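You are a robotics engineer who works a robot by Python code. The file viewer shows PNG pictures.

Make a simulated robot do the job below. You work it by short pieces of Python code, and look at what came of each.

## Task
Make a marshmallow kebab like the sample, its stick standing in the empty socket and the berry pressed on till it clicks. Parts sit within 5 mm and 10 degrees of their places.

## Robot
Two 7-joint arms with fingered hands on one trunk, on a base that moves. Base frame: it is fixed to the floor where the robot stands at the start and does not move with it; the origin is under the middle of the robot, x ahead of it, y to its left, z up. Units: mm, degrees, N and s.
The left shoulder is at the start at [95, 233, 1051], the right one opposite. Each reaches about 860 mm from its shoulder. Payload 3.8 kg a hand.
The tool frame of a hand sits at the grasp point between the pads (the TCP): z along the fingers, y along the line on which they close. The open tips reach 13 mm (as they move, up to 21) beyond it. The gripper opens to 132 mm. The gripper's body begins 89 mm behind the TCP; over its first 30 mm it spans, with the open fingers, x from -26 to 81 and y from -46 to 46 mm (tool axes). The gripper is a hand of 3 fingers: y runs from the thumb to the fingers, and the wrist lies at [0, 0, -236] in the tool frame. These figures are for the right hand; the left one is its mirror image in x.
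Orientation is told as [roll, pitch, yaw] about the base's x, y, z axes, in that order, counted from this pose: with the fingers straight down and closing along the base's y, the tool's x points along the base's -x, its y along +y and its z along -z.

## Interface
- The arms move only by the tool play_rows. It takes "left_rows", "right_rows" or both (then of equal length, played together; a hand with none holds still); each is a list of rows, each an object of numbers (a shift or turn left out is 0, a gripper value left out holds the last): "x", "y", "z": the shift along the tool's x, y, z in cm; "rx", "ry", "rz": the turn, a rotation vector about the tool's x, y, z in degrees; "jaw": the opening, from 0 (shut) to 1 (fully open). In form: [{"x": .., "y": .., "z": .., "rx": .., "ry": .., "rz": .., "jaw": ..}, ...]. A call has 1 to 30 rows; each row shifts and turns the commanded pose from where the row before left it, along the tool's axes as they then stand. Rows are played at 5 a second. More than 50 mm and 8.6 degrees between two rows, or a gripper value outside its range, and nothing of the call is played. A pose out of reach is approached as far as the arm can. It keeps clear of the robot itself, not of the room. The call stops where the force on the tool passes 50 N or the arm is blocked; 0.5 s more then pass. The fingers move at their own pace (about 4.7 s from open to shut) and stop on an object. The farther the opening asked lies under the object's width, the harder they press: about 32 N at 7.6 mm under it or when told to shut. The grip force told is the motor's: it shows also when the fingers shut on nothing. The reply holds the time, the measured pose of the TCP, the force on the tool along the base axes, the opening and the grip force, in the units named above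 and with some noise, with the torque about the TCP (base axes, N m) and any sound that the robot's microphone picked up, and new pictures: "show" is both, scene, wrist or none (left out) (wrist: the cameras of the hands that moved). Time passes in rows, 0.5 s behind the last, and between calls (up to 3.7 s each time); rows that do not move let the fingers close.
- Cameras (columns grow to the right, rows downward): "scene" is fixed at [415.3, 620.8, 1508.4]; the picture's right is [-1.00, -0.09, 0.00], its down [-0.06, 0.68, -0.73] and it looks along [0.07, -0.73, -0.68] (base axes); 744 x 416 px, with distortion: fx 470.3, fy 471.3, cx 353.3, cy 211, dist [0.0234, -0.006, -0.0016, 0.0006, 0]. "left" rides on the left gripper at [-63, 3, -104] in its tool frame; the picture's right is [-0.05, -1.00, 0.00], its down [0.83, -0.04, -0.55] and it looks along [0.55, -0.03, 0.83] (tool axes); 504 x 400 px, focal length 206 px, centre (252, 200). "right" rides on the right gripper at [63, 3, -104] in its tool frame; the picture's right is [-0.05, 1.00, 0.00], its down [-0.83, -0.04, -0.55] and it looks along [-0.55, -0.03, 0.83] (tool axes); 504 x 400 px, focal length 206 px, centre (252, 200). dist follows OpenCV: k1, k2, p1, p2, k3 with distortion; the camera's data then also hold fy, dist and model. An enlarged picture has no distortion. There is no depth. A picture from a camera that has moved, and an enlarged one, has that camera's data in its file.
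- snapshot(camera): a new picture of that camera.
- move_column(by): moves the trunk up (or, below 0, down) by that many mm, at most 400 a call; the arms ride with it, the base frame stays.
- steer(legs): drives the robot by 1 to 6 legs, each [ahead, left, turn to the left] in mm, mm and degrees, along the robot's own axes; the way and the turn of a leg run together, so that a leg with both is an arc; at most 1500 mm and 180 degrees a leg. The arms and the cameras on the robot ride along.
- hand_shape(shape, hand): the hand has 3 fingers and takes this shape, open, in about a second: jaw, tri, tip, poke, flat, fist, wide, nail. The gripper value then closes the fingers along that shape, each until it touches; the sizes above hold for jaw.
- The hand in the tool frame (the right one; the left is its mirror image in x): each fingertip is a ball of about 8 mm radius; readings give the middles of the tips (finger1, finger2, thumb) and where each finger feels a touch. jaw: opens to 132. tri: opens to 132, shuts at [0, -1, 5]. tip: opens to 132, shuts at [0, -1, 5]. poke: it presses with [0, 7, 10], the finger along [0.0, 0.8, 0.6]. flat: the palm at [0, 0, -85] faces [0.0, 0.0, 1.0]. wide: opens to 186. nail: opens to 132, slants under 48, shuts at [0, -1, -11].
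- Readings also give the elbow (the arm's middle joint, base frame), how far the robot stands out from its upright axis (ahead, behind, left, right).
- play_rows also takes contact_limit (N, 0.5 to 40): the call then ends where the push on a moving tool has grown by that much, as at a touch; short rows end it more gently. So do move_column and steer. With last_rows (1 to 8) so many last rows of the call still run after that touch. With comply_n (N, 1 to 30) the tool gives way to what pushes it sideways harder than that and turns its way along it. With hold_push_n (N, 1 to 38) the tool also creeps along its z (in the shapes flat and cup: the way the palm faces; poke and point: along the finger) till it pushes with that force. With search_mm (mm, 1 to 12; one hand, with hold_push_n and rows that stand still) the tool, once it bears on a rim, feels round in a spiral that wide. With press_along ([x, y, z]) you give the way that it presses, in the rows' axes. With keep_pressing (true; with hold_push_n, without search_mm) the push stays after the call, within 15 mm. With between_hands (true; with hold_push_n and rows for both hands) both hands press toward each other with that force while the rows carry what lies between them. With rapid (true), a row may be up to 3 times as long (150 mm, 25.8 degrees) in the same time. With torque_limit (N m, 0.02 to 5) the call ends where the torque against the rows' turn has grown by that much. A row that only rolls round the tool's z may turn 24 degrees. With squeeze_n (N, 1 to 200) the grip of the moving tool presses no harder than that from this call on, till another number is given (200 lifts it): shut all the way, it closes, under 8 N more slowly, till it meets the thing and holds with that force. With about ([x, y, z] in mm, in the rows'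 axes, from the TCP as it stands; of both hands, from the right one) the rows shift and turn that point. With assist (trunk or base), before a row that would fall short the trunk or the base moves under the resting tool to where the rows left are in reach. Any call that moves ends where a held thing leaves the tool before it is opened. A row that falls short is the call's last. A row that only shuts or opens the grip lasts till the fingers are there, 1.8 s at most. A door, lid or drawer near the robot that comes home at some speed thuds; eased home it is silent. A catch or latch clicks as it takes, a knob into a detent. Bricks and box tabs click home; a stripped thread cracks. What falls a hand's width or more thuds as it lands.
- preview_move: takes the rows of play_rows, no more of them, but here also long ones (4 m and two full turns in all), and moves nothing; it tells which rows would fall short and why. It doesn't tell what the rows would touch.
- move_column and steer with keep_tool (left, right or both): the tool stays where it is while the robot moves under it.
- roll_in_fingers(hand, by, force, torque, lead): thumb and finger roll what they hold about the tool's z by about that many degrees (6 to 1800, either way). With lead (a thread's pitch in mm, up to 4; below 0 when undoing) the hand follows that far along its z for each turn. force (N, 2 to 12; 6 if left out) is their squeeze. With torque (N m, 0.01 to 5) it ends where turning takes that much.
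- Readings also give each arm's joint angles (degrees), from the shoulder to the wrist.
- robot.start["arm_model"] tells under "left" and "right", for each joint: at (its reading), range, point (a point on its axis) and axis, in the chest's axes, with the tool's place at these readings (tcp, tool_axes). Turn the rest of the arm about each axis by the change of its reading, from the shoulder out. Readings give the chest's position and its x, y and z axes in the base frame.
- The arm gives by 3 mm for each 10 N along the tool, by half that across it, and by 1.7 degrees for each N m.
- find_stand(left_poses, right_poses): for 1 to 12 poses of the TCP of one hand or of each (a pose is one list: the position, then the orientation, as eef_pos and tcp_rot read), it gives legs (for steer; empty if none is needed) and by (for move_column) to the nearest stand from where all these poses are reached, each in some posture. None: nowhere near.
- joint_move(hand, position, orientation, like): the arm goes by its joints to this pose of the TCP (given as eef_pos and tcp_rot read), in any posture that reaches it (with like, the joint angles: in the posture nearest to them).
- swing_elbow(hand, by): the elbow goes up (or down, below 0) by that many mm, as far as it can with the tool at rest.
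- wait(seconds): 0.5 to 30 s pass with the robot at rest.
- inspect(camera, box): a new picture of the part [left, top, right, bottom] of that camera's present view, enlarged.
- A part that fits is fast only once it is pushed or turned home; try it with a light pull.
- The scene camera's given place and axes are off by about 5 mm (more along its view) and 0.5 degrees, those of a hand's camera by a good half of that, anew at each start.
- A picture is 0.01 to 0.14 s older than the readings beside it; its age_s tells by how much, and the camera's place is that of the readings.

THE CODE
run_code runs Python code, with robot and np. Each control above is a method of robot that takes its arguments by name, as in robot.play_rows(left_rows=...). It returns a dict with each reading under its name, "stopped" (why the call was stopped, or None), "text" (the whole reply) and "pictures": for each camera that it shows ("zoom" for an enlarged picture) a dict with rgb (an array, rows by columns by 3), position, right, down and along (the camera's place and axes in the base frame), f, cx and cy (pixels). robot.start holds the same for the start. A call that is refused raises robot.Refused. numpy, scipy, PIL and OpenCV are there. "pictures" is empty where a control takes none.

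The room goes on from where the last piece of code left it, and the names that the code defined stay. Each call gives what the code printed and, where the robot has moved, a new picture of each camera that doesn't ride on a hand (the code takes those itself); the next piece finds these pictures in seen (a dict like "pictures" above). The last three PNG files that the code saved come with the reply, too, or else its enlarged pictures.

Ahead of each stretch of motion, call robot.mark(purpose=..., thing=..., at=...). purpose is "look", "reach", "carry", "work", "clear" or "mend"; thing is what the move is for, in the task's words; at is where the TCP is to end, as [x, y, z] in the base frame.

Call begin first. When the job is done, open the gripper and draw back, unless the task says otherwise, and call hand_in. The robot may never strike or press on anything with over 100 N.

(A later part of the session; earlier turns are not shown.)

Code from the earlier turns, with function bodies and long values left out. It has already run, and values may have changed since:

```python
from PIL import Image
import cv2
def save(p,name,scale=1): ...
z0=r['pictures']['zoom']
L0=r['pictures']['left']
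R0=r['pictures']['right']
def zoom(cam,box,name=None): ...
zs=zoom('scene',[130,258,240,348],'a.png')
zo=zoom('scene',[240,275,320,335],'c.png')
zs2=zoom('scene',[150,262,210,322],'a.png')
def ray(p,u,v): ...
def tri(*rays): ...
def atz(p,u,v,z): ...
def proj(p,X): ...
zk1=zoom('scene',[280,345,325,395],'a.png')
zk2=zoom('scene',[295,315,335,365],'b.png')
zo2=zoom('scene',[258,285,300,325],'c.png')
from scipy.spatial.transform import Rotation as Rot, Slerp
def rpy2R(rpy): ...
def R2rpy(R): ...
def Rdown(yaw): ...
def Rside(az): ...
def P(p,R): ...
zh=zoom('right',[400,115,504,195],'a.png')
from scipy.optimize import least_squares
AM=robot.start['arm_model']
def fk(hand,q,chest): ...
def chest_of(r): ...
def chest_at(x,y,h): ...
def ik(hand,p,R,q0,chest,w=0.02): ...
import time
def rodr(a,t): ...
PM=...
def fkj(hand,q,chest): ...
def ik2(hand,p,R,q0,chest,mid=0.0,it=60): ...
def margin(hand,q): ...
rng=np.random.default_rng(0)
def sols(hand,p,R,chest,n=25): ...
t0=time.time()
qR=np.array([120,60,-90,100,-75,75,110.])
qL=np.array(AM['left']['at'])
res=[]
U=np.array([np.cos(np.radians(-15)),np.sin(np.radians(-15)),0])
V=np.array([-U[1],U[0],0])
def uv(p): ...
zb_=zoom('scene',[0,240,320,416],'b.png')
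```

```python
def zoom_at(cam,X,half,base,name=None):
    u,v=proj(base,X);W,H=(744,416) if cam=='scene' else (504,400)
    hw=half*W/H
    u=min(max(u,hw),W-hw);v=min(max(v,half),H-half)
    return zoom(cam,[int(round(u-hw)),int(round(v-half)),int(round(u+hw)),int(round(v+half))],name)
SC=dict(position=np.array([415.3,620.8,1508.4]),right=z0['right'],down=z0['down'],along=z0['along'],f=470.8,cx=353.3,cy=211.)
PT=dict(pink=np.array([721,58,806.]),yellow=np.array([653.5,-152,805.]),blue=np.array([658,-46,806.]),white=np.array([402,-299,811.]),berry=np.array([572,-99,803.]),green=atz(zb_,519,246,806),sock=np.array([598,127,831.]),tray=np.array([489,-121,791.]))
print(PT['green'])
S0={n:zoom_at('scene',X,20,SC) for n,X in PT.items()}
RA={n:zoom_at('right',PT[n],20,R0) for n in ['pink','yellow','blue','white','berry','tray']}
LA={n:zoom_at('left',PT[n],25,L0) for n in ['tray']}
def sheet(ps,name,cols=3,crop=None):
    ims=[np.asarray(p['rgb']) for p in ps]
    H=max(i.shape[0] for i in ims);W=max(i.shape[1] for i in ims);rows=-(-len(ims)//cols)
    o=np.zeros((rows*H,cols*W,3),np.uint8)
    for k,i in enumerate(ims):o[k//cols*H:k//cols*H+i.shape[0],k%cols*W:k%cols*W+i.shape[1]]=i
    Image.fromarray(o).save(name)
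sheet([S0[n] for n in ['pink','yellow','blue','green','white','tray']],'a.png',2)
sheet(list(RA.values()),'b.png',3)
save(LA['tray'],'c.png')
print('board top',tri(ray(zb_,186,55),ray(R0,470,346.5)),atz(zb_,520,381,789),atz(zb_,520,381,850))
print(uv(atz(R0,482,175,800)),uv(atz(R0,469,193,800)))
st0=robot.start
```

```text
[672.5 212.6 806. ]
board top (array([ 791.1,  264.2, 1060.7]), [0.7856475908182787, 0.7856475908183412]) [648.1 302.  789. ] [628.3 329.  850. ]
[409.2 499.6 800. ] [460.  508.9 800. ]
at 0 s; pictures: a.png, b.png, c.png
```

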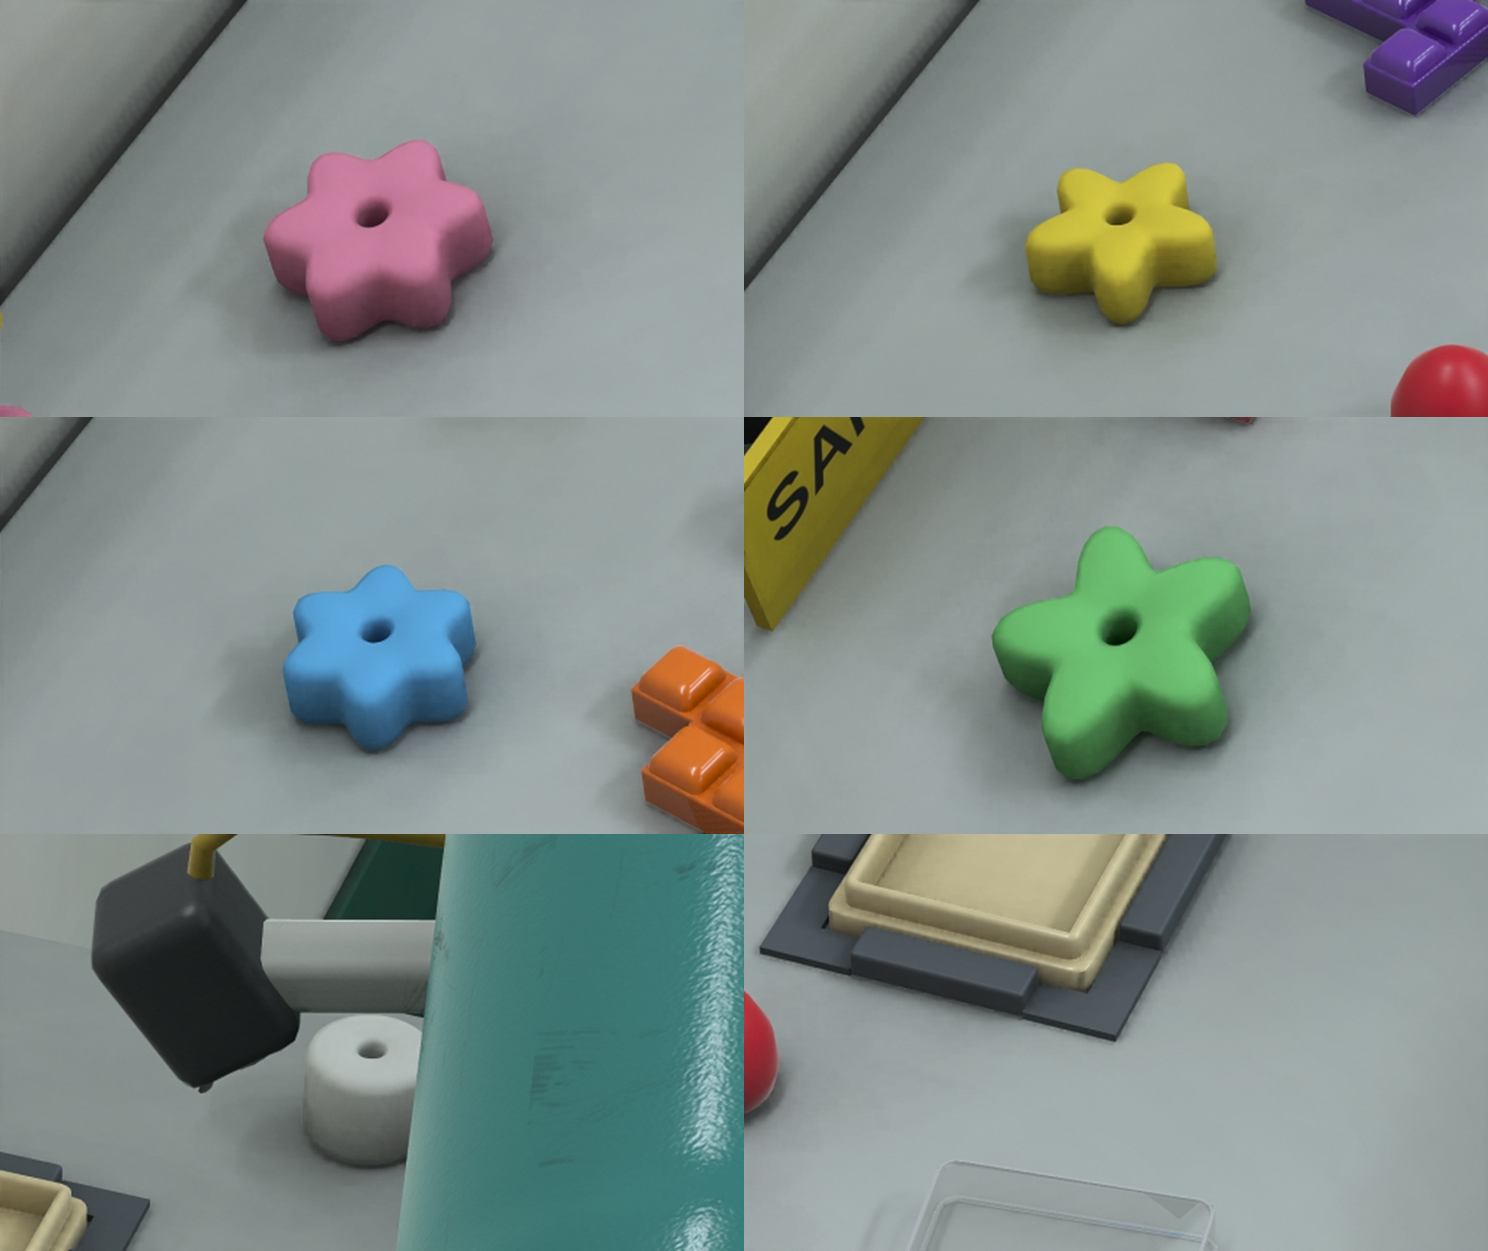

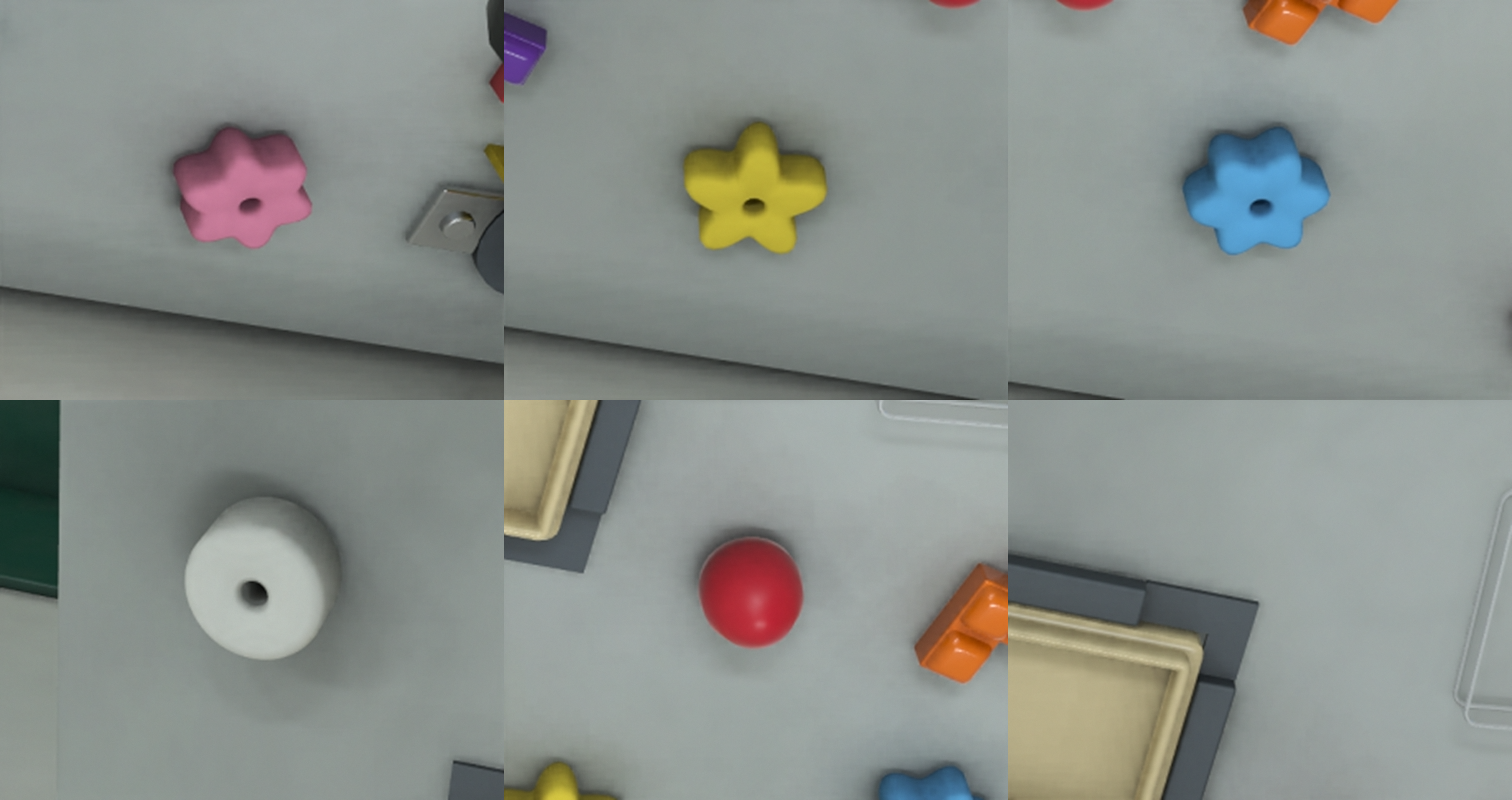

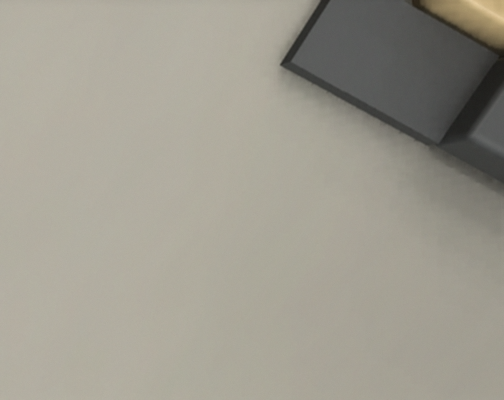

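```python
robot.mark(purpose='reach',thing='stick',at=[432,263,1017])
r=robot.steer(legs=[[73,160,0]]);print(r['text']);cur=r
r=robot.snapshot(camera='left'); L1=r['pictures']['left']; save(L1,'b.png',2)
r=robot.snapshot(camera='right'); R1=r['pictures']['right']; save(R1,'c.png',2)
print(r.keys())
```

```text
clock: 1.9
left_eef_pos: [432.1, 263.2, 1017.0]
left_tcp_rot: [-0.2, 0.0, 0.0]
left_ft_force: [0.4, -0.3, -0.2]
left_moment: [0.02, -0.01, 0.01]
left_gripper_width: 131.7
left_grasp_force: 0.0
left_shape: jaw
left_fingertips: [[-12.4, 73.5, 4.9], [12.6, 73.6, 4.7], [0.6, -75.4, 4.3]]
left_joint angles: [133.3, 64.4, -59.1, 121.3, -57.6, 103.0, 3.8]
left_elbow: [425.2, 553.0, 1172.0]
right_eef_pos: [402.0, -15.3, 1147.0]
right_tcp_rot: [0.0, -0.1, -0.1]
right_ft_force: [0.1, 0.3, -0.1]
right_moment: [0.0, 0.01, -0.02]
right_gripper_width: 132.2
right_grasp_force: 0.0
right_shape: jaw
right_fingertips: [[11.8, 74.0, 4.9], [-12.0, 74.3, 4.6], [-0.1, -75.3, 3.9]]
right_joint angles: [21.5, 146.7, 52.0, 100.7, -29.2, 101.4, 145.3]
right_elbow: [224.4, -242.3, 1298.5]
trunk travel left (down, up): [-341.0, 141.0]
robot x, y, heading: [70.0, 159.5, 0.2]
stands out: [446.0, 280.0, 460.0, 478.0]
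chest position: [122.1, 160.9, 1039.4]
chest axes: [[0.8673, -0.0005, -0.4978], [0.0, 1.0, -0.001], [0.4978, 0.0009, 0.8673]]
dict_keys(['stopped', 'text', 'taken', 'pictures'])
at 2 s; pictures: scene, b.png, c.png
```

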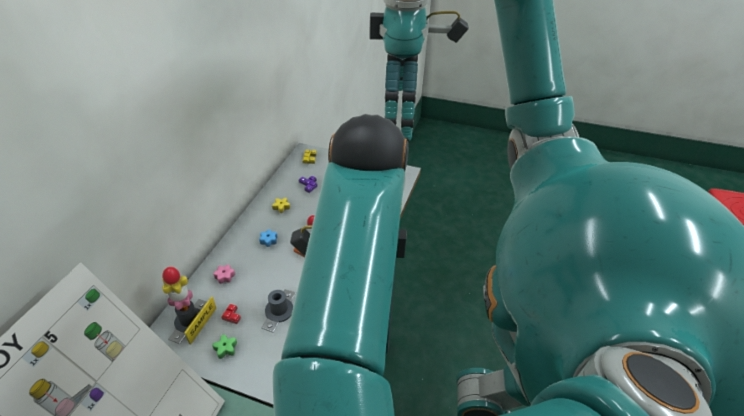

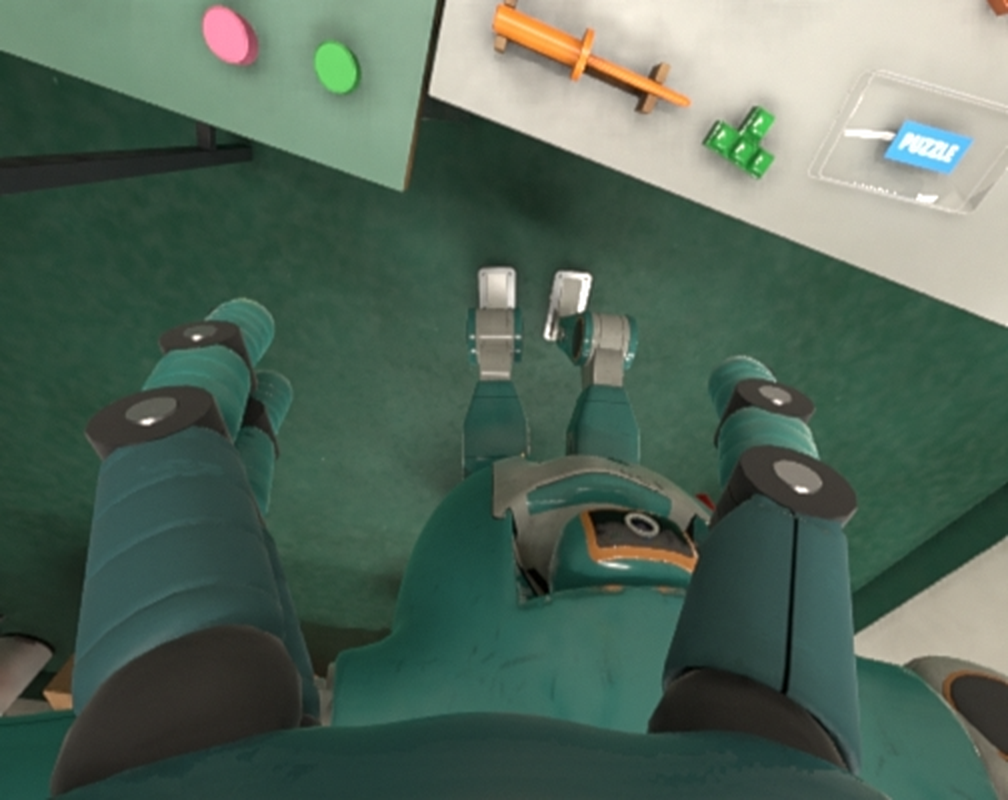

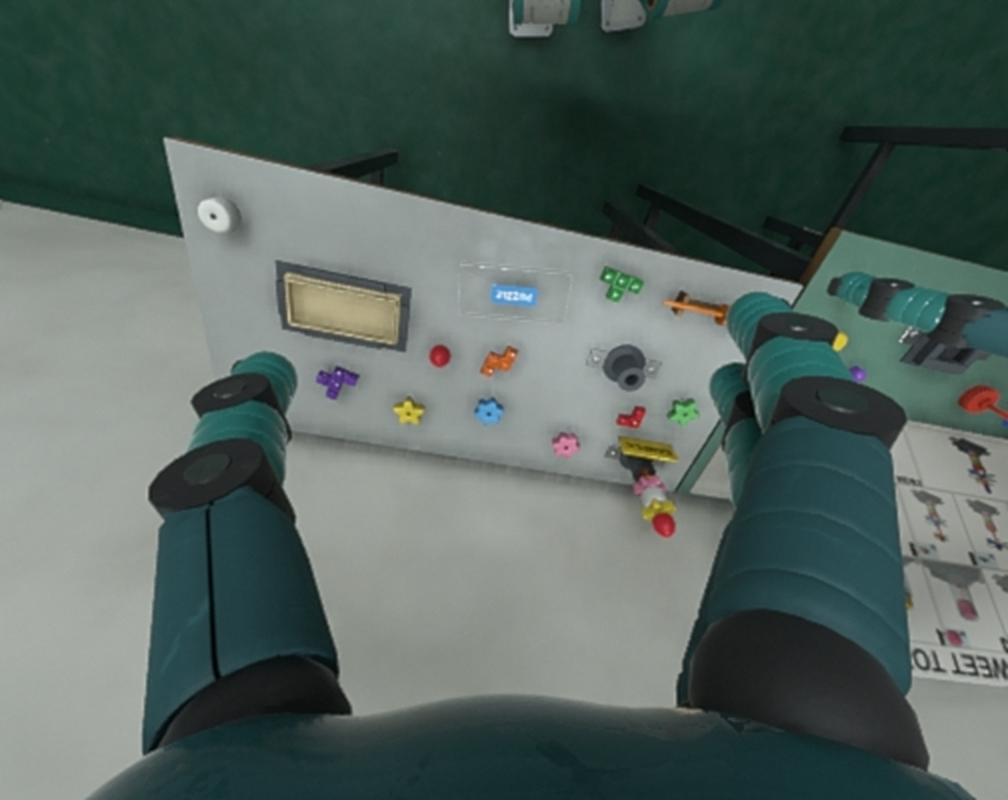

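```python
st1=cur
RB={n:zoom_at('right',PT[n],20,R1) for n in ['pink','yellow','blue','white','berry','tray','green','sock']}
RB['stick']=zoom_at('right',[520,190,807],20,R1)
sheet(list(RB.values()),'a.png',3)
RB['sample']=zoom('right',[290,212,362,272])
RB['nb']=zoom('right',[390,105,504,215])
LB={'stick':zoom('left',[240,0,350,70]),'tip':zoom('left',[305,25,355,65]),'nb':zoom('left',[160,25,260,105]),'end':zoom('left',[240,0,300,48])}
sheet([RB['sample'],RB['nb'],LB['stick'],LB['tip'],LB['nb'],LB['end']],'b.png',3)
print(r['taken'])
```

```text
at 2 s; pictures: a.png, b.png
```

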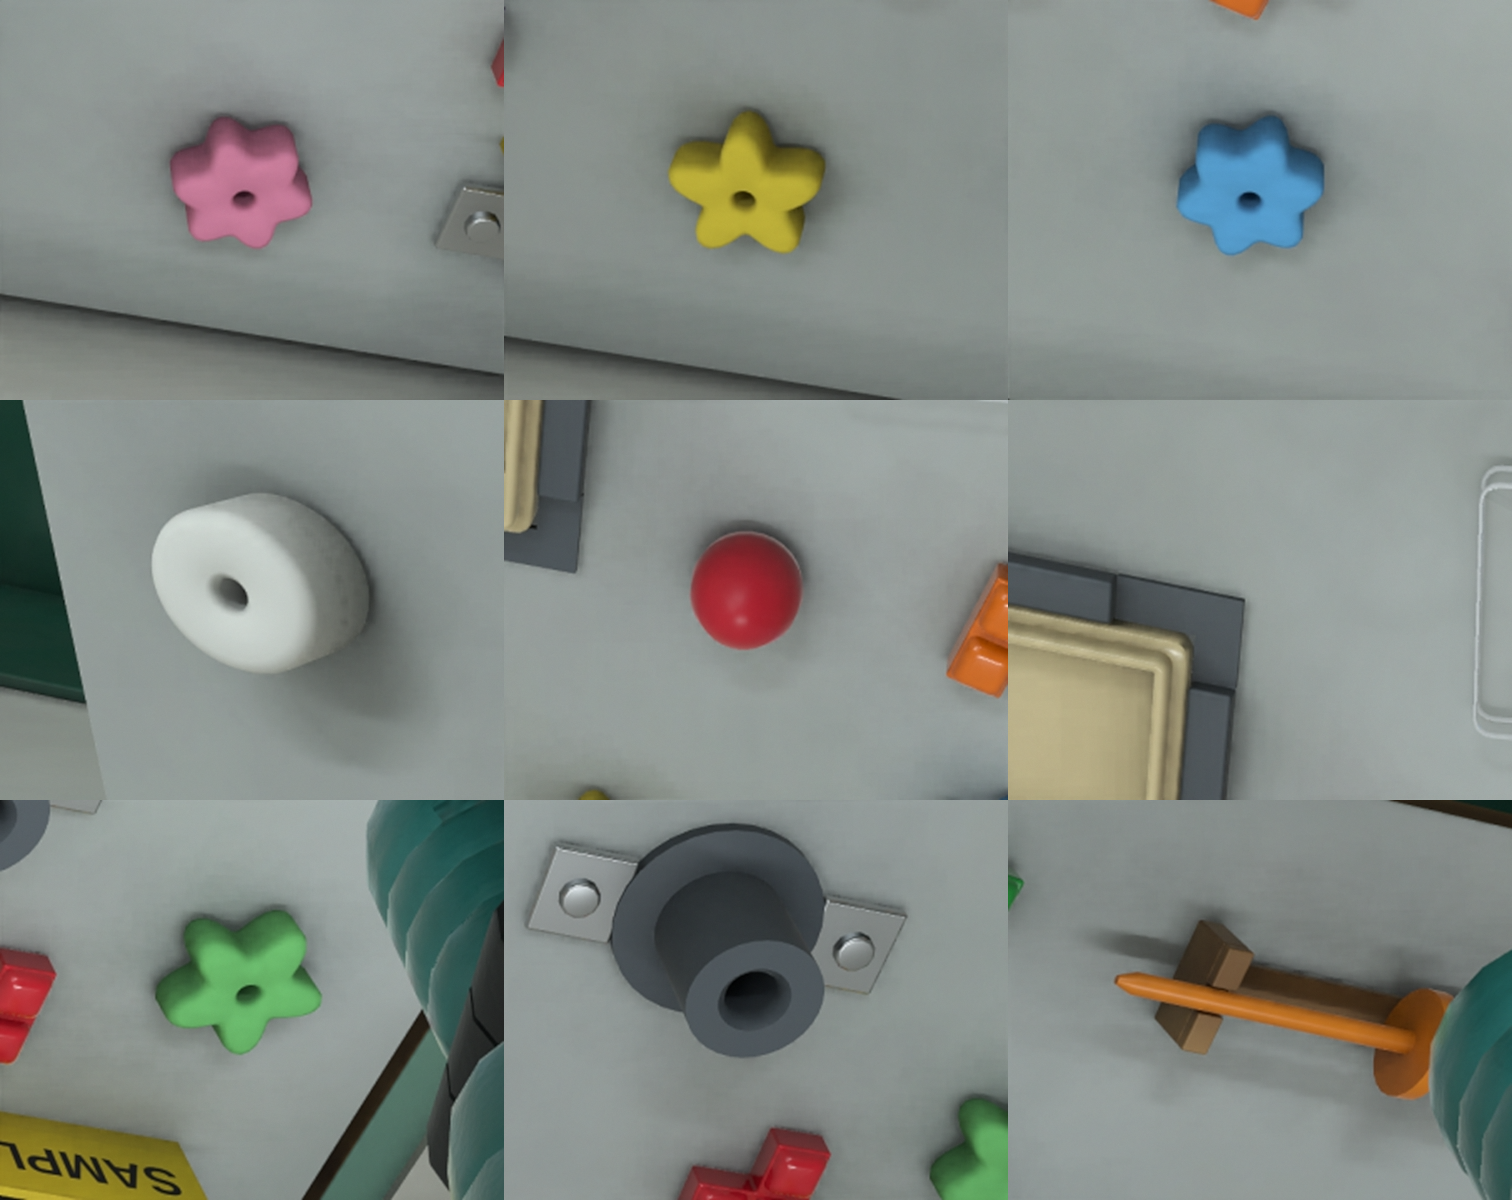

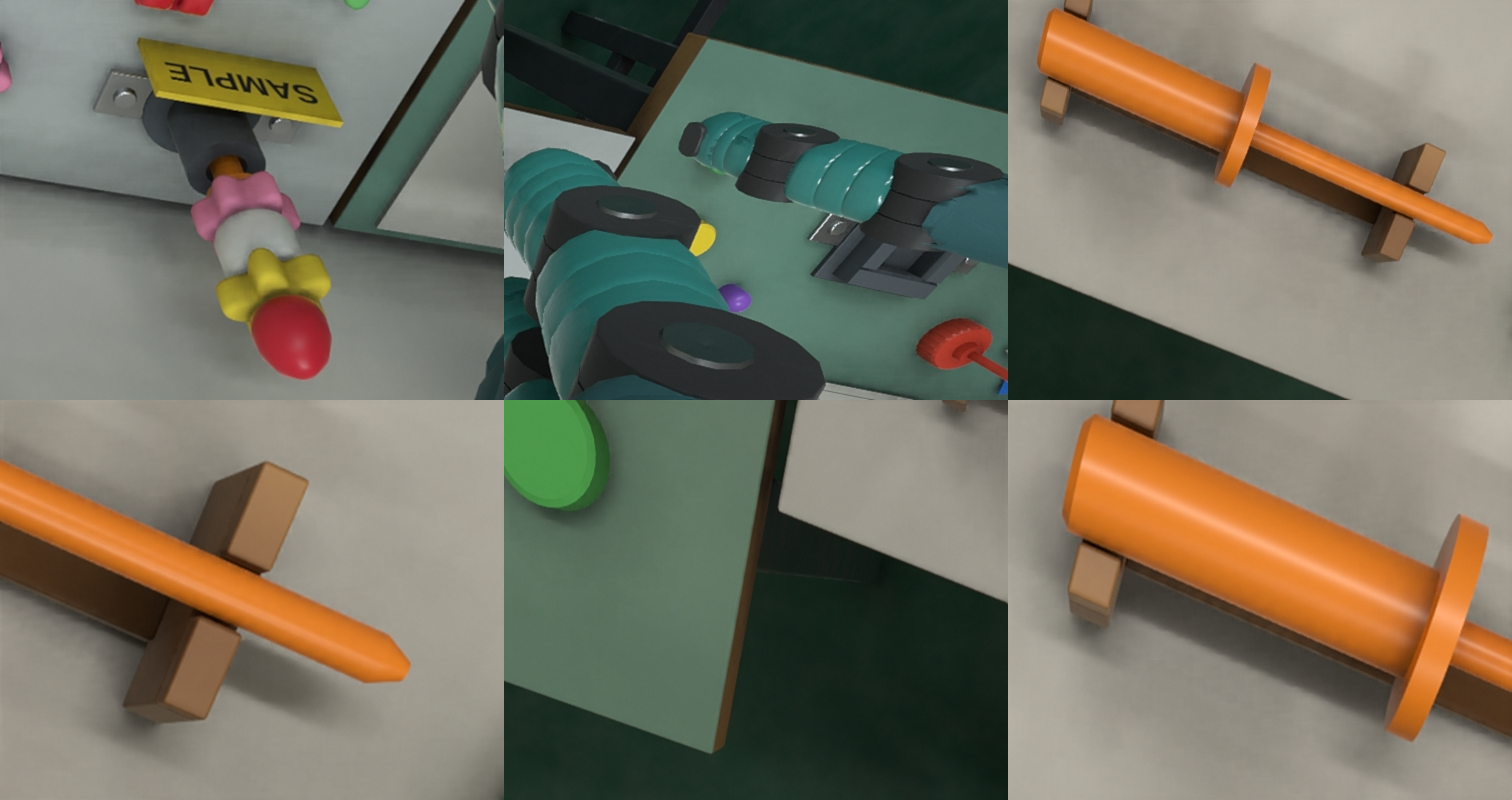

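```python
OBS=[]
def ob(cam,view,p,name,u,v,s=1.5): OBS.append((cam,view,{k:p[k] for k in p if k!='rgb'},name,u,v,s))
for n,k,u,v in [('pink','pink',373,212),('yellow','yellow',376,214),('blue','blue',377,212),('green','green',376,209),('white','white',372,215),('tray','tray',371,203),('tray2','tray',17,116)]: ob('scene','s',S0[k],n,u,v)
for n,k,u,v in [('pink','pink',250,206),('yellow','yellow',250,206.5),('blue','blue',253,207.5),('white','white',253,194),('tray','tray',250,203),('tray2','berry',79,172)]: ob('right','r0',RA[k],n,u,v)
ob('left','l0',LA['tray'],'tray',290,62,3)
for n,k,u,v in [('pink','pink',244,200),('yellow','yellow',239,200.5),('blue','blue',241,201.5),('white','white',229,193),('tray','tray',236,200),('tray2','berry',72,172),('green','green',248,194),('sock','sock',250.5,199),('scr-','sock',75,101),('scr+','sock',350,154),('tip0','stick',109,180),('pn+','stick',244,154),('pn-','stick',220,150),('pf+','stick',198,252),('pf-','stick',176,249),('tc','nb',131,138),('nc','nb',203,39),('sg-','sample',154,96),('sg+','sample',342,127),('sscr','sample',125,98)]: ob('right','r1',RB[k],n,u,v)
ob('right','r0',zh,'tc',283,266);ob('right','r0',RA['pink'],'sscr',459,227)
for n,p,u,v in [('pn+',zk2,443,173),('pn-',zk2,452,150),('pf+',zk2,334,141),('pf-',zk2,345,118),('tip0',zk2,439,55),('sock',zo2,349,122),('scr-',zo2,466,89),('scr+',zo,299,342),('sscr',zs2,516,288),('sg-',zs,497,179),('sg+',zs,371,346),('hn+',zk1,350,339),('hn-',zk1,359,312)]: ob('scene','s',p,n,u,v)
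for n,k,u,v in [('pf+','tip',267,62),('pf-','tip',308,82),('pn+','tip',163,302),('pn-','tip',205,319),('tip0','tip',408,268),('tc','nb',275,111),('nc','nb',208,352),('hn+','end',62,190),('hn-','end',100,205)]: ob('left','l1',LB[k],n,u,v,2)
CAL={c:np.zeros(6) for c in ['scene','left','right']}
def corr(p,c,dv=None):
    Rc=np.column_stack([p['right'],p['down'],p['along']]);c=np.array(c,float)
    if dv is not None:c=c+dv
    R2=Rc@Rot.from_rotvec(np.radians(c[3:])).as_matrix()
    q=dict(p);q['position']=np.array(p['position'])+Rc@c[:3];q['right'],q['down'],q['along']=R2.T
    return q
EXTRA=[]
def bundle(verbose=True):
    global PTS,DV
    names=sorted({o[3] for o in OBS});names=[n for n in names if len({o[1] for o in OBS if o[3]==n})>1]
    obs=[o for o in OBS if o[3] in names];views=sorted({o[1] for o in obs if o[0]!='scene'});cams=['scene','left','right']
    X0=np.array([tri(*[ray(o[2],o[4],o[5]) for o in obs if o[3]==n])[0] for n in names])
    nv=len(views)
    def unpack(x):
        return {c:x[6*i:6*i+6] for i,c in enumerate(cams)},{w:x[18+6*i:24+6*i] for i,w in enumerate(views)},{n:x[18+6*nv+3*i:21+6*nv+3*i] for i,n in enumerate(names)}
    def res(x):
        c,dv,X=unpack(x);out=[];cache={}
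        for cam,w,p,n,u,v,s in obs:
            key=(w,tuple(p['position']),tuple(p['along']))
            if key not in cache:cache[key]=corr(p,c[cam],dv.get(w))
            q=cache[key];d=X[n]-q['position'];a=d@q['along']
            out+= [(p['cx']+p['f']*(d@q['right'])/a-u)/s,(p['cy']+p['f']*(d@q['down'])/a-v)/s]
        out+=list(c['scene']/[4,4,7,.4,.4,.4])+list(c['left']/[2,2,3,.25,.25,.25])+list(c['right']/[2,2,3,.25,.25,.25])
        for w in views:out+=list(dv[w]/[.3,.3,.3,.05,.05,.05])
        for f in EXTRA:out+=list(f(c,X))
        return np.array(out)
    s=least_squares(res,np.r_[np.zeros(18+6*nv),X0.ravel()],method='lm')
    c,DV,PTS=unpack(s.x);CAL.update(c);sd=np.sqrt(np.diag(np.linalg.inv(s.jac.T@s.jac)));sc,_,sX=unpack(sd)
    if verbose:
        for k in cams:print(k,np.round(c[k],2).tolist(),np.round(sc[k],2).tolist())
        for n in names:print(n,PTS[n],sX[n],uv(PTS[n]))
        e=s.fun[:2*len(obs)].reshape(-1,2);print('rms',np.sqrt((e**2).mean()),[(o[1],o[3],ee) for o,ee in zip(obs,e) if np.abs(ee).max()>2])
bundle()
```

```text
scene [1.83, 0.28, -0.42, 0.37, 0.12, 0.28] [2.47, 2.87, 2.92, 0.18, 0.17, 0.19]
left [0.36, -0.15, 1.12, -0.05, 0.15, -0.13] [1.66, 1.69, 2.03, 0.23, 0.2, 0.19]
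right [0.37, 0.77, -0.27, 0.1, -0.02, 0.18] [1.69, 1.67, 1.9, 0.18, 0.14, 0.13]
blue [652.9 -47.8 813. ] [2.2 1.9 2.5] [643.1 122.8 813. ]
green [668.7 209.2 812.5] [2.1 1.9 2.5] [591.7 375.2 812.5]
hn+ [529.6 273.1 817.5] [1.9 1.9 2.4] [440.9 400.9 817.5]
hn- [528.5 267.9 817.9] [1.9 1.8 2.4] [441.2 395.6 817.9]
nc [450.6 334.4 799.6] [2.  2.1 3.2] [348.7 439.6 799.6]
pf+ [528.  176.6 817.7] [1.9 1.8 2.3] [464.3 307.2 817.7]
pf- [526.5 171.5 818.3] [1.9 1.8 2.3] [464.2 301.9 818.3]
pink [716.3  55.1 812.9] [2.2 1.9 2.6] [677.6 238.6 812.9]
pn+ [505.1 182.6 818. ] [1.9 1.8 2.3] [440.6 307.1 818. ]
pn- [503.8 177.2 818.1] [1.9 1.8 2.3] [440.8 301.6 818.1]
scr+ [604.4 159.  803.9] [2.1 1.8 2.5] [542.6 310.  803.9]
scr- [585.2  89.6 803.7] [2.  1.8 2.4] [542.1 238.  803.7]
sg+ [733.1 205.8 832.2] [2.3 1.9 2.6] [654.9 388.5 832.2]
sg- [712.4 128.1 830.9] [2.3 1.9 2.6] [654.9 308.1 830.9]
sock [594.9 124.4 838.4] [2.  1.8 2.4] [542.4 274.2 838.4]
sscr [739.7 125.2 802.7] [2.3 1.9 2.7] [682.  312.4 802.7]
tc [506.2 313.5 798.7] [2.  2.  2.9] [407.8 433.8 798.7]
tip0 [509.9 154.3 817.6] [1.9 1.8 2.3] [452.6 281.  817.6]
tray [ 484.9 -121.7  799.5] [2.  1.9 2.5] [499.9   8.  799.5]
tray2 [ 564.1 -143.1  798.9] [2.1 1.9 2.6] [581.9   7.7 798.9]
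white [ 397.5 -294.8  821.6] [2.1 2.1 2.7] [ 460.3 -181.9  821.6]
yellow [ 647.6 -153.2  811.6] [2.2 2.  2.6] [665.2  19.6 811.6]
rms 0.4376170187874406 []
at 2 s; pictures: none, as the robot has not moved
```

```python
def W(u,v,z): return U*u+V*v+np.array([0,0,z],float)
def pose(hand,r=None):
    r=r or cur;return np.array(r[hand+'_eef_pos'],float),rpy2R(r[hand+'_tcp_rot'])
def ease(n,a=0.25):
    t=(np.arange(n)+.5)/n;v=np.minimum(1,np.minimum(t,1-t)/a) if n>2 else np.ones(n);s=np.cumsum(v);return s/s[-1]
def to_rows(p0,R0_,poses,jaw=None):
    rows=[];p,R=p0,R0_
    for i,(pn,Rn) in enumerate(poses):
        d=R.T@(pn-p)/10;w=np.degrees(Rot.from_matrix(R.T@Rn).as_rotvec())
        row=dict(x=d[0],y=d[1],z=d[2],rx=w[0],ry=w[1],rz=w[2]);row={k:float(v) for k,v in row.items()}
        if jaw is not None:
            j=jaw[i] if hasattr(jaw,'__len__') else jaw
            if j is not None: row['jaw']=float(j)
        rows.append(row);p,R=pn,Rn
    return rows
def bez(ctrl,s):
    c=np.array(ctrl,float)
    while len(c)>1:c=c[:-1]*(1-s)+c[1:]*s
    return c[0]
def path(hand,p1,R1_,n,via=(),rot=(0,1),start=None):
    p0,R0_=start or pose(hand);R1_=R0_ if R1_ is None else R1_
    ctrl=[p0]+[np.array(v,float) for v in via]+[np.array(p1,float)]
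    ss=np.linspace(0,1,200);pp=np.array([bez(ctrl,s) for s in ss]);L=np.r_[0,np.cumsum(np.linalg.norm(np.diff(pp,axis=0),axis=1))]+ss*1e-6;L/=L[-1]
    sl=Slerp([0,1],Rot.from_matrix([R0_,R1_]))
    return [(bez(ctrl,np.interp(s,L,ss)),sl(float(np.clip((s-rot[0])/(rot[1]-rot[0]),0,1))).as_matrix()) for s in ease(n)]
def report(r,hand):
    print('stopped:',r['stopped']);
    for l in r['text'].split('\n'):
        if not l.startswith(('left_' if hand=='right' else 'right_' if hand=='left' else '#','chest axes','stands','trunk','robot x')):print(l)
def play(hand,poses,jaw=None,quiet=False,**kw):
    global cur
    rows=to_rows(*pose(hand),poses,jaw)
    cur=robot.play_rows(**{hand+'_rows':rows},**kw)
    if not quiet: report(cur,hand)
    return cur
def prev(hand,poses):
    print(robot.preview_move(**{hand+'_rows':to_rows(*pose(hand),poses)})['text'])
def C(p,cam): return corr(p,CAL[cam])
print('collar',uv(atz(C(LB['end'],'left'),478,127,821)),uv(atz(C(zk2,'scene'),302,308,829)),uv(atz(C(RB['stick'],'right'),403,240,817.3)))
print('fixture',uv(atz(C(RB['nb'],'right'),310,274,800)),uv(atz(C(RB['nb'],'right'),380,260,820)))
pre=W(452.8,328,890)
ps=path('left',pre,Rdown(-105.2),18,via=[pre+[0,0,70]])
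prev('left',ps)
robot.mark(purpose='reach',thing='stick',at=W(452.8,328,822).tolist())
play('left',ps,jaw=32/132)
L2=robot.snapshot(camera='left')['pictures']['left'];save(L2,'a.png',2)
```

```text
collar [464.  350.7 821. ] [451.2 350.3 829. ] [451.7 350.7 817.3]
fixture [467.1 608.7 800. ] [443.  621.8 820. ]
every row is in reach
left fingertips at the last pose, as now bent (base frame): [[590.0, 169.0, 885.0], [596.0, 192.0, 885.0], [449.0, 219.0, 886.0]]
stopped: None
clock: 5.7
left_eef_pos: [521.4, 199.1, 890.2]
left_tcp_rot: [0.2, 0.1, -105.1]
left_ft_force: [0.6, 0.4, 0.0]
left_moment: [0.0, -0.01, -0.01]
left_gripper_width: 30.8
left_grasp_force: 0.0
left_shape: jaw
left_fingertips: [[-11.9, 23.8, 5.7], [12.3, 24.0, 6.7], [-0.4, -25.1, 3.6]]
left_joint angles: [119.0, 49.5, -66.7, 108.7, -81.1, 97.1, -108.5]
left_elbow: [474.0, 491.3, 1083.8]
left joints allow a turn about the tool's z of: [60.0, -280.0]
chest position: [121.8, 158.9, 1039.0]
at 6 s; pictures: scene, a.png
```

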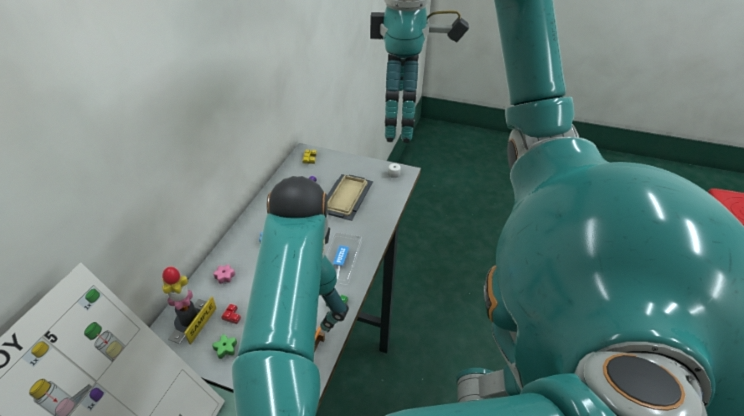

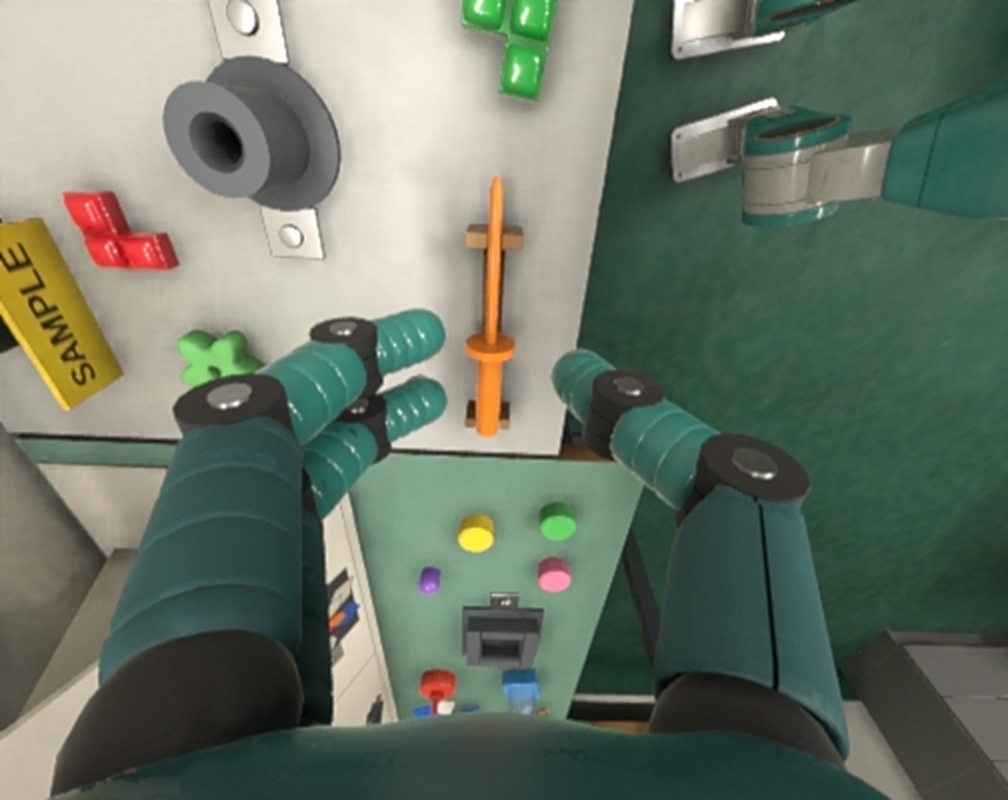

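```python
st2=cur
LC=dict(tip=zoom('left',[218,84,278,132]),end=zoom('left',[210,164,282,221]),sock=zoom('left',[76,20,186,110]),scr=zoom('left',[120,100,170,140]),fing=zoom('left',[190,140,310,235]),green=zoom('left',[80,155,140,203]))
def draw(p,pts,rad=None,col=(255,0,0)):
    q=dict(p);im=np.ascontiguousarray(np.asarray(p['rgb']).astype(np.uint8)).copy()
    for X in pts:
        u,v=proj(p,X);cv2.drawMarker(im,(int(round(u)),int(round(v))),col,cv2.MARKER_CROSS,7,1)
        if rad:
            d=X-p['position'];D=np.linalg.norm(d);d/=D;a=np.cross(d,[0.3,0.5,0.1]);a/=np.linalg.norm(a);b=np.cross(d,a)
            for t in np.linspace(0,2*np.pi,40):
                u,v=proj(p,X+rad*(a*np.cos(t)+b*np.sin(t)));cv2.circle(im,(int(round(u)),int(round(v))),1,col,-1)
    q['rgb']=im;return q
def tips(hand,r=None):
    r=r or cur;p,R=pose(hand,r);return [p+R@np.array(t) for t in r[hand+'_fingertips']]
sheet(list(LC.values()),'a.png',3)
save(draw(C(LC['fing'],'left'),tips('left'),8),'b.png',2)
RB['lh']=zoom_at('right',pose('left')[0],40,R1)
save(draw(C(RB['lh'],'right'),tips('left'),8),'c.png',2)
p,R=pose('left');print(R.T@(L2['position']-p), R.T@np.column_stack([L2['right'],L2['down'],L2['along']])*100)
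print([LC[k]['position'] for k in LC])
```

```text
[ -62.4    3.8 -104.3] [[ -5.   83.1  55.5]
 [-99.9  -4.1  -2.9]
 [ -0.1 -55.5  83.2]]
[array([508.4, 137.8, 994.4]), array([508.4, 137.8, 994.4]), array([508.4, 137.8, 994.4]), array([508.4, 137.8, 994.4]), array([508.4, 137.8, 994.4]), array([508.4, 137.8, 994.4])]
at 6 s; pictures: a.png, b.png, c.png
```

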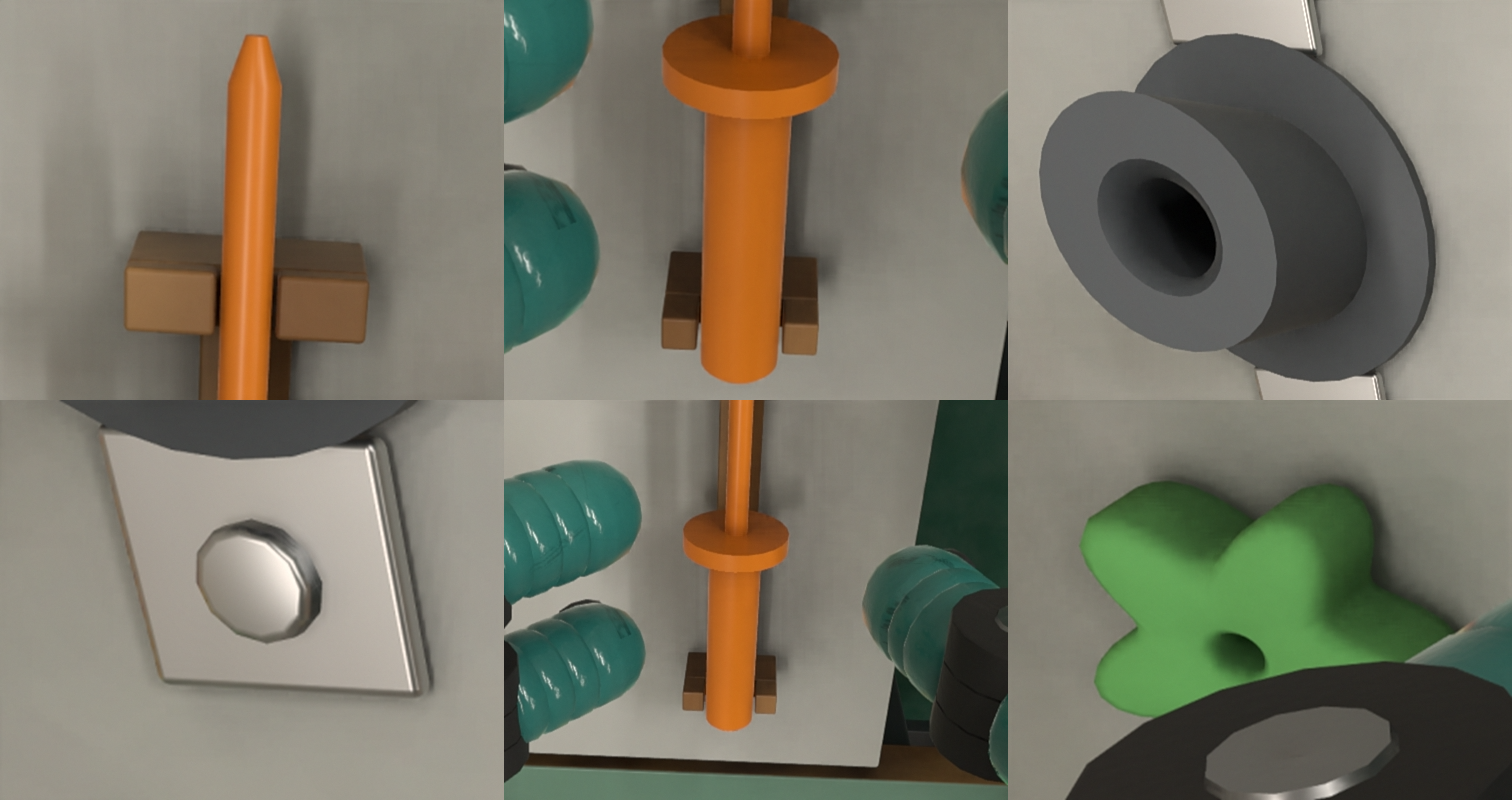

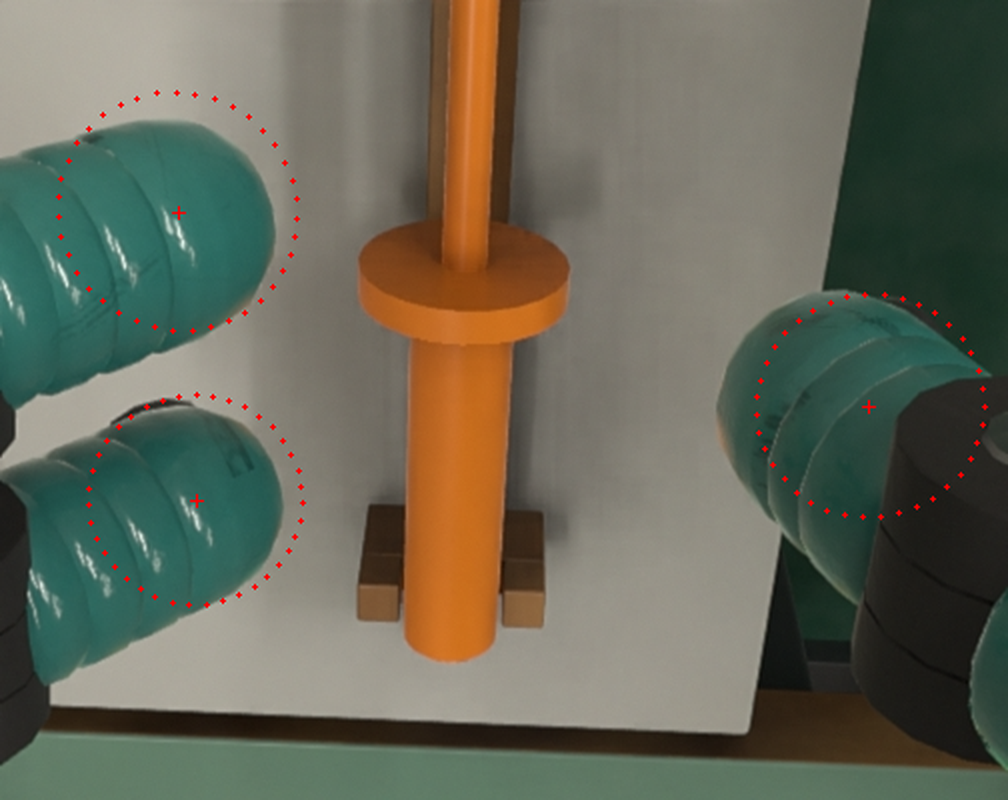

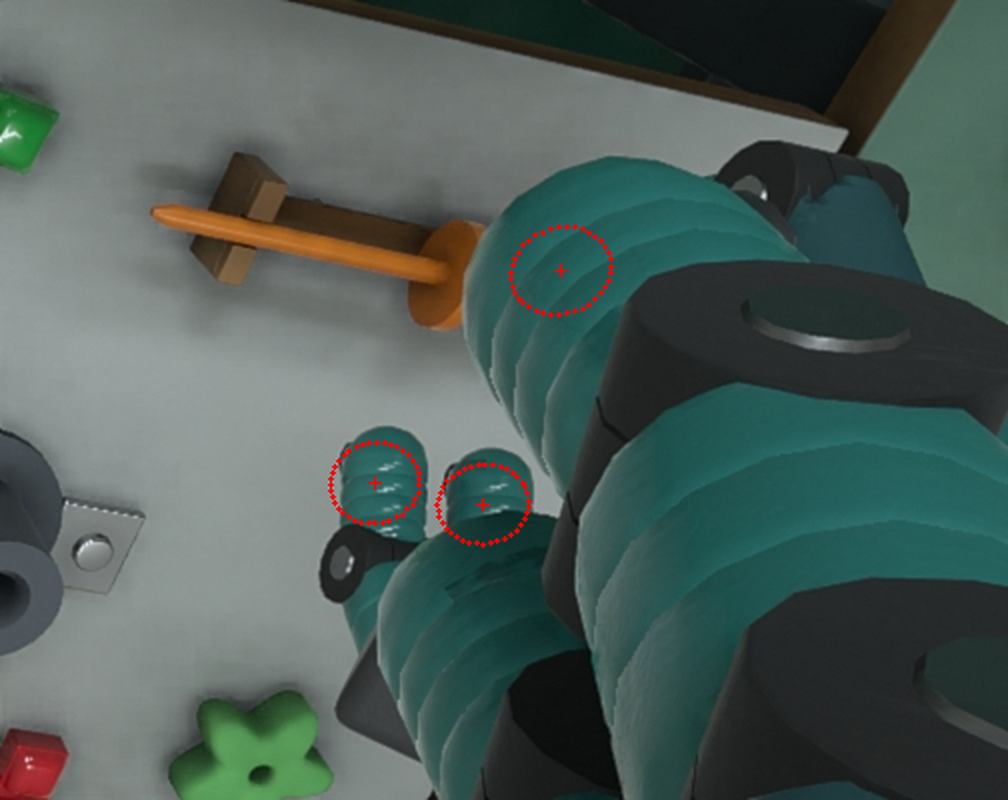

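```python
for n,k,u,v,s in [('tip0','tip',257,35,2),('pf-','tip',125,266,2),('pf+','tip',127,329,2),('pn-','tip',369,279,2),('pn+','tip',365,342,2),('hn-','end',314,325,2),('hn+','end',313,355,2),('sock','sock',153.2,229.9,1.5),('scr+','scr',254,183,3),('green','green',232,255,3),('tc','fing',374,367,2)]: ob('left','l2',LC[k],n,u,v,s)
bundle()
e=C(LC['end'],'left');za_=PTS['tip0'][2]
print('collar face L,R',uv(atz(e,159,48,za_)),uv(atz(e,335,55,za_)))
print('rod',uv(atz(e,229,30,za_)),uv(atz(e,267,31,za_)),'handle',uv(atz(e,198,350,za_)),uv(atz(e,274,352,za_)),uv(atz(e,235,383,za_+5)))
t=C(LC['tip'],'left');print('tip',uv(atz(t,246,36,za_)),uv(atz(t,268,37,za_)),uv(atz(t,228,86,za_)),uv(atz(t,282,88,za_)))
save(draw(C(LC['fing'],'left'),tips('left'),8),'b.png',2)
```

```text
scene [0.27, -0.06, 0.11, 0.43, 0.09, 0.32] [2.26, 2.76, 2.39, 0.17, 0.14, 0.16]
left [2.06, -1.05, 0.13, 0.15, 0.1, -0.06] [0.86, 1.16, 1.64, 0.18, 0.16, 0.14]
right [-1.17, 1.69, 0.83, -0.02, -0.06, 0.15] [1.29, 1.41, 1.71, 0.14, 0.12, 0.12]
blue [655.5 -49.9 812.9] [1.  0.9 2.3] [646.1 121.5 812.9]
green [671.2 207.6 812.2] [0.9 0.7 2.2] [594.6 374.3 812.2]
hn+ [532.2 271.6 817.2] [0.6 0.5 2.1] [443.7 400.  817.2]
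hn- [531.  266.2 817. ] [0.6 0.5 2.1] [444.  394.6 817. ]
nc [453.  333.2 798. ] [0.7 1.  2.8] [351.3 439.1 798. ]
pf+ [530.4 174.8 817.2] [0.5 0.5 2.1] [467.1 306.1 817.2]
pf- [529.  169.3 817.2] [0.5 0.5 2.1] [467.2 300.4 817.2]
pink [719.   53.1 812.7] [1.1 0.8 2.3] [680.7 237.4 812.7]
pn+ [507.5 180.9 817.4] [0.5 0.4 2. ] [443.4 306.  817.4]
pn- [506.2 175.3 817.3] [0.5 0.4 2. ] [443.6 300.3 817.3]
scr+ [606.8 157.2 803.4] [0.8 0.6 2.2] [545.5 308.9 803.4]
scr- [587.7  87.7 803.3] [0.7 0.6 2.2] [545.  236.8 803.3]
sg+ [735.8 204.1 831.9] [1.2 0.9 2.3] [657.9 387.6 831.9]
sg- [715.  126.2 830.6] [1.2 0.8 2.3] [658.  307.  830.6]
sock [597.4 122.6 838. ] [0.8 0.6 2.1] [545.3 273.1 838. ]
sscr [742.4 123.3 802.5] [1.2 0.8 2.4] [685.2 311.3 802.5]
tc [508.9 312.1 797.7] [0.7 0.8 2.3] [410.8 433.2 797.7]
tip0 [512.3 152.4 817. ] [0.5 0.5 2.1] [455.4 279.8 817. ]
tray [ 487.2 -123.8  799.3] [0.8 0.9 2.2] [502.7   6.5 799.3]
tray2 [ 566.5 -145.3  798.8] [1.  1.  2.3] [584.8   6.3 798.8]
white [ 399.8 -296.9  821.6] [1.1 1.4 2.5] [ 463.  -183.3  821.6]
yellow [ 650.2 -155.4  811.6] [1.2 1.1 2.4] [668.2  18.2 811.6]
rms 0.48201054978278807 []
collar face L,R [467.5 349.2 817. ] [443.8 349.1 817. ]
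rod [458.2 346.1 817. ] [453.1 346.  817. ] handle [461.6 400.2 817. ] [449.8 400.  817. ] [455.6 402.4 822. ]
tip [456.4 280.  817. ] [454.4 279.9 817. ] [457.9 284.1 817. ] [452.9 284.  817. ]
at 6 s; pictures: b.png
```

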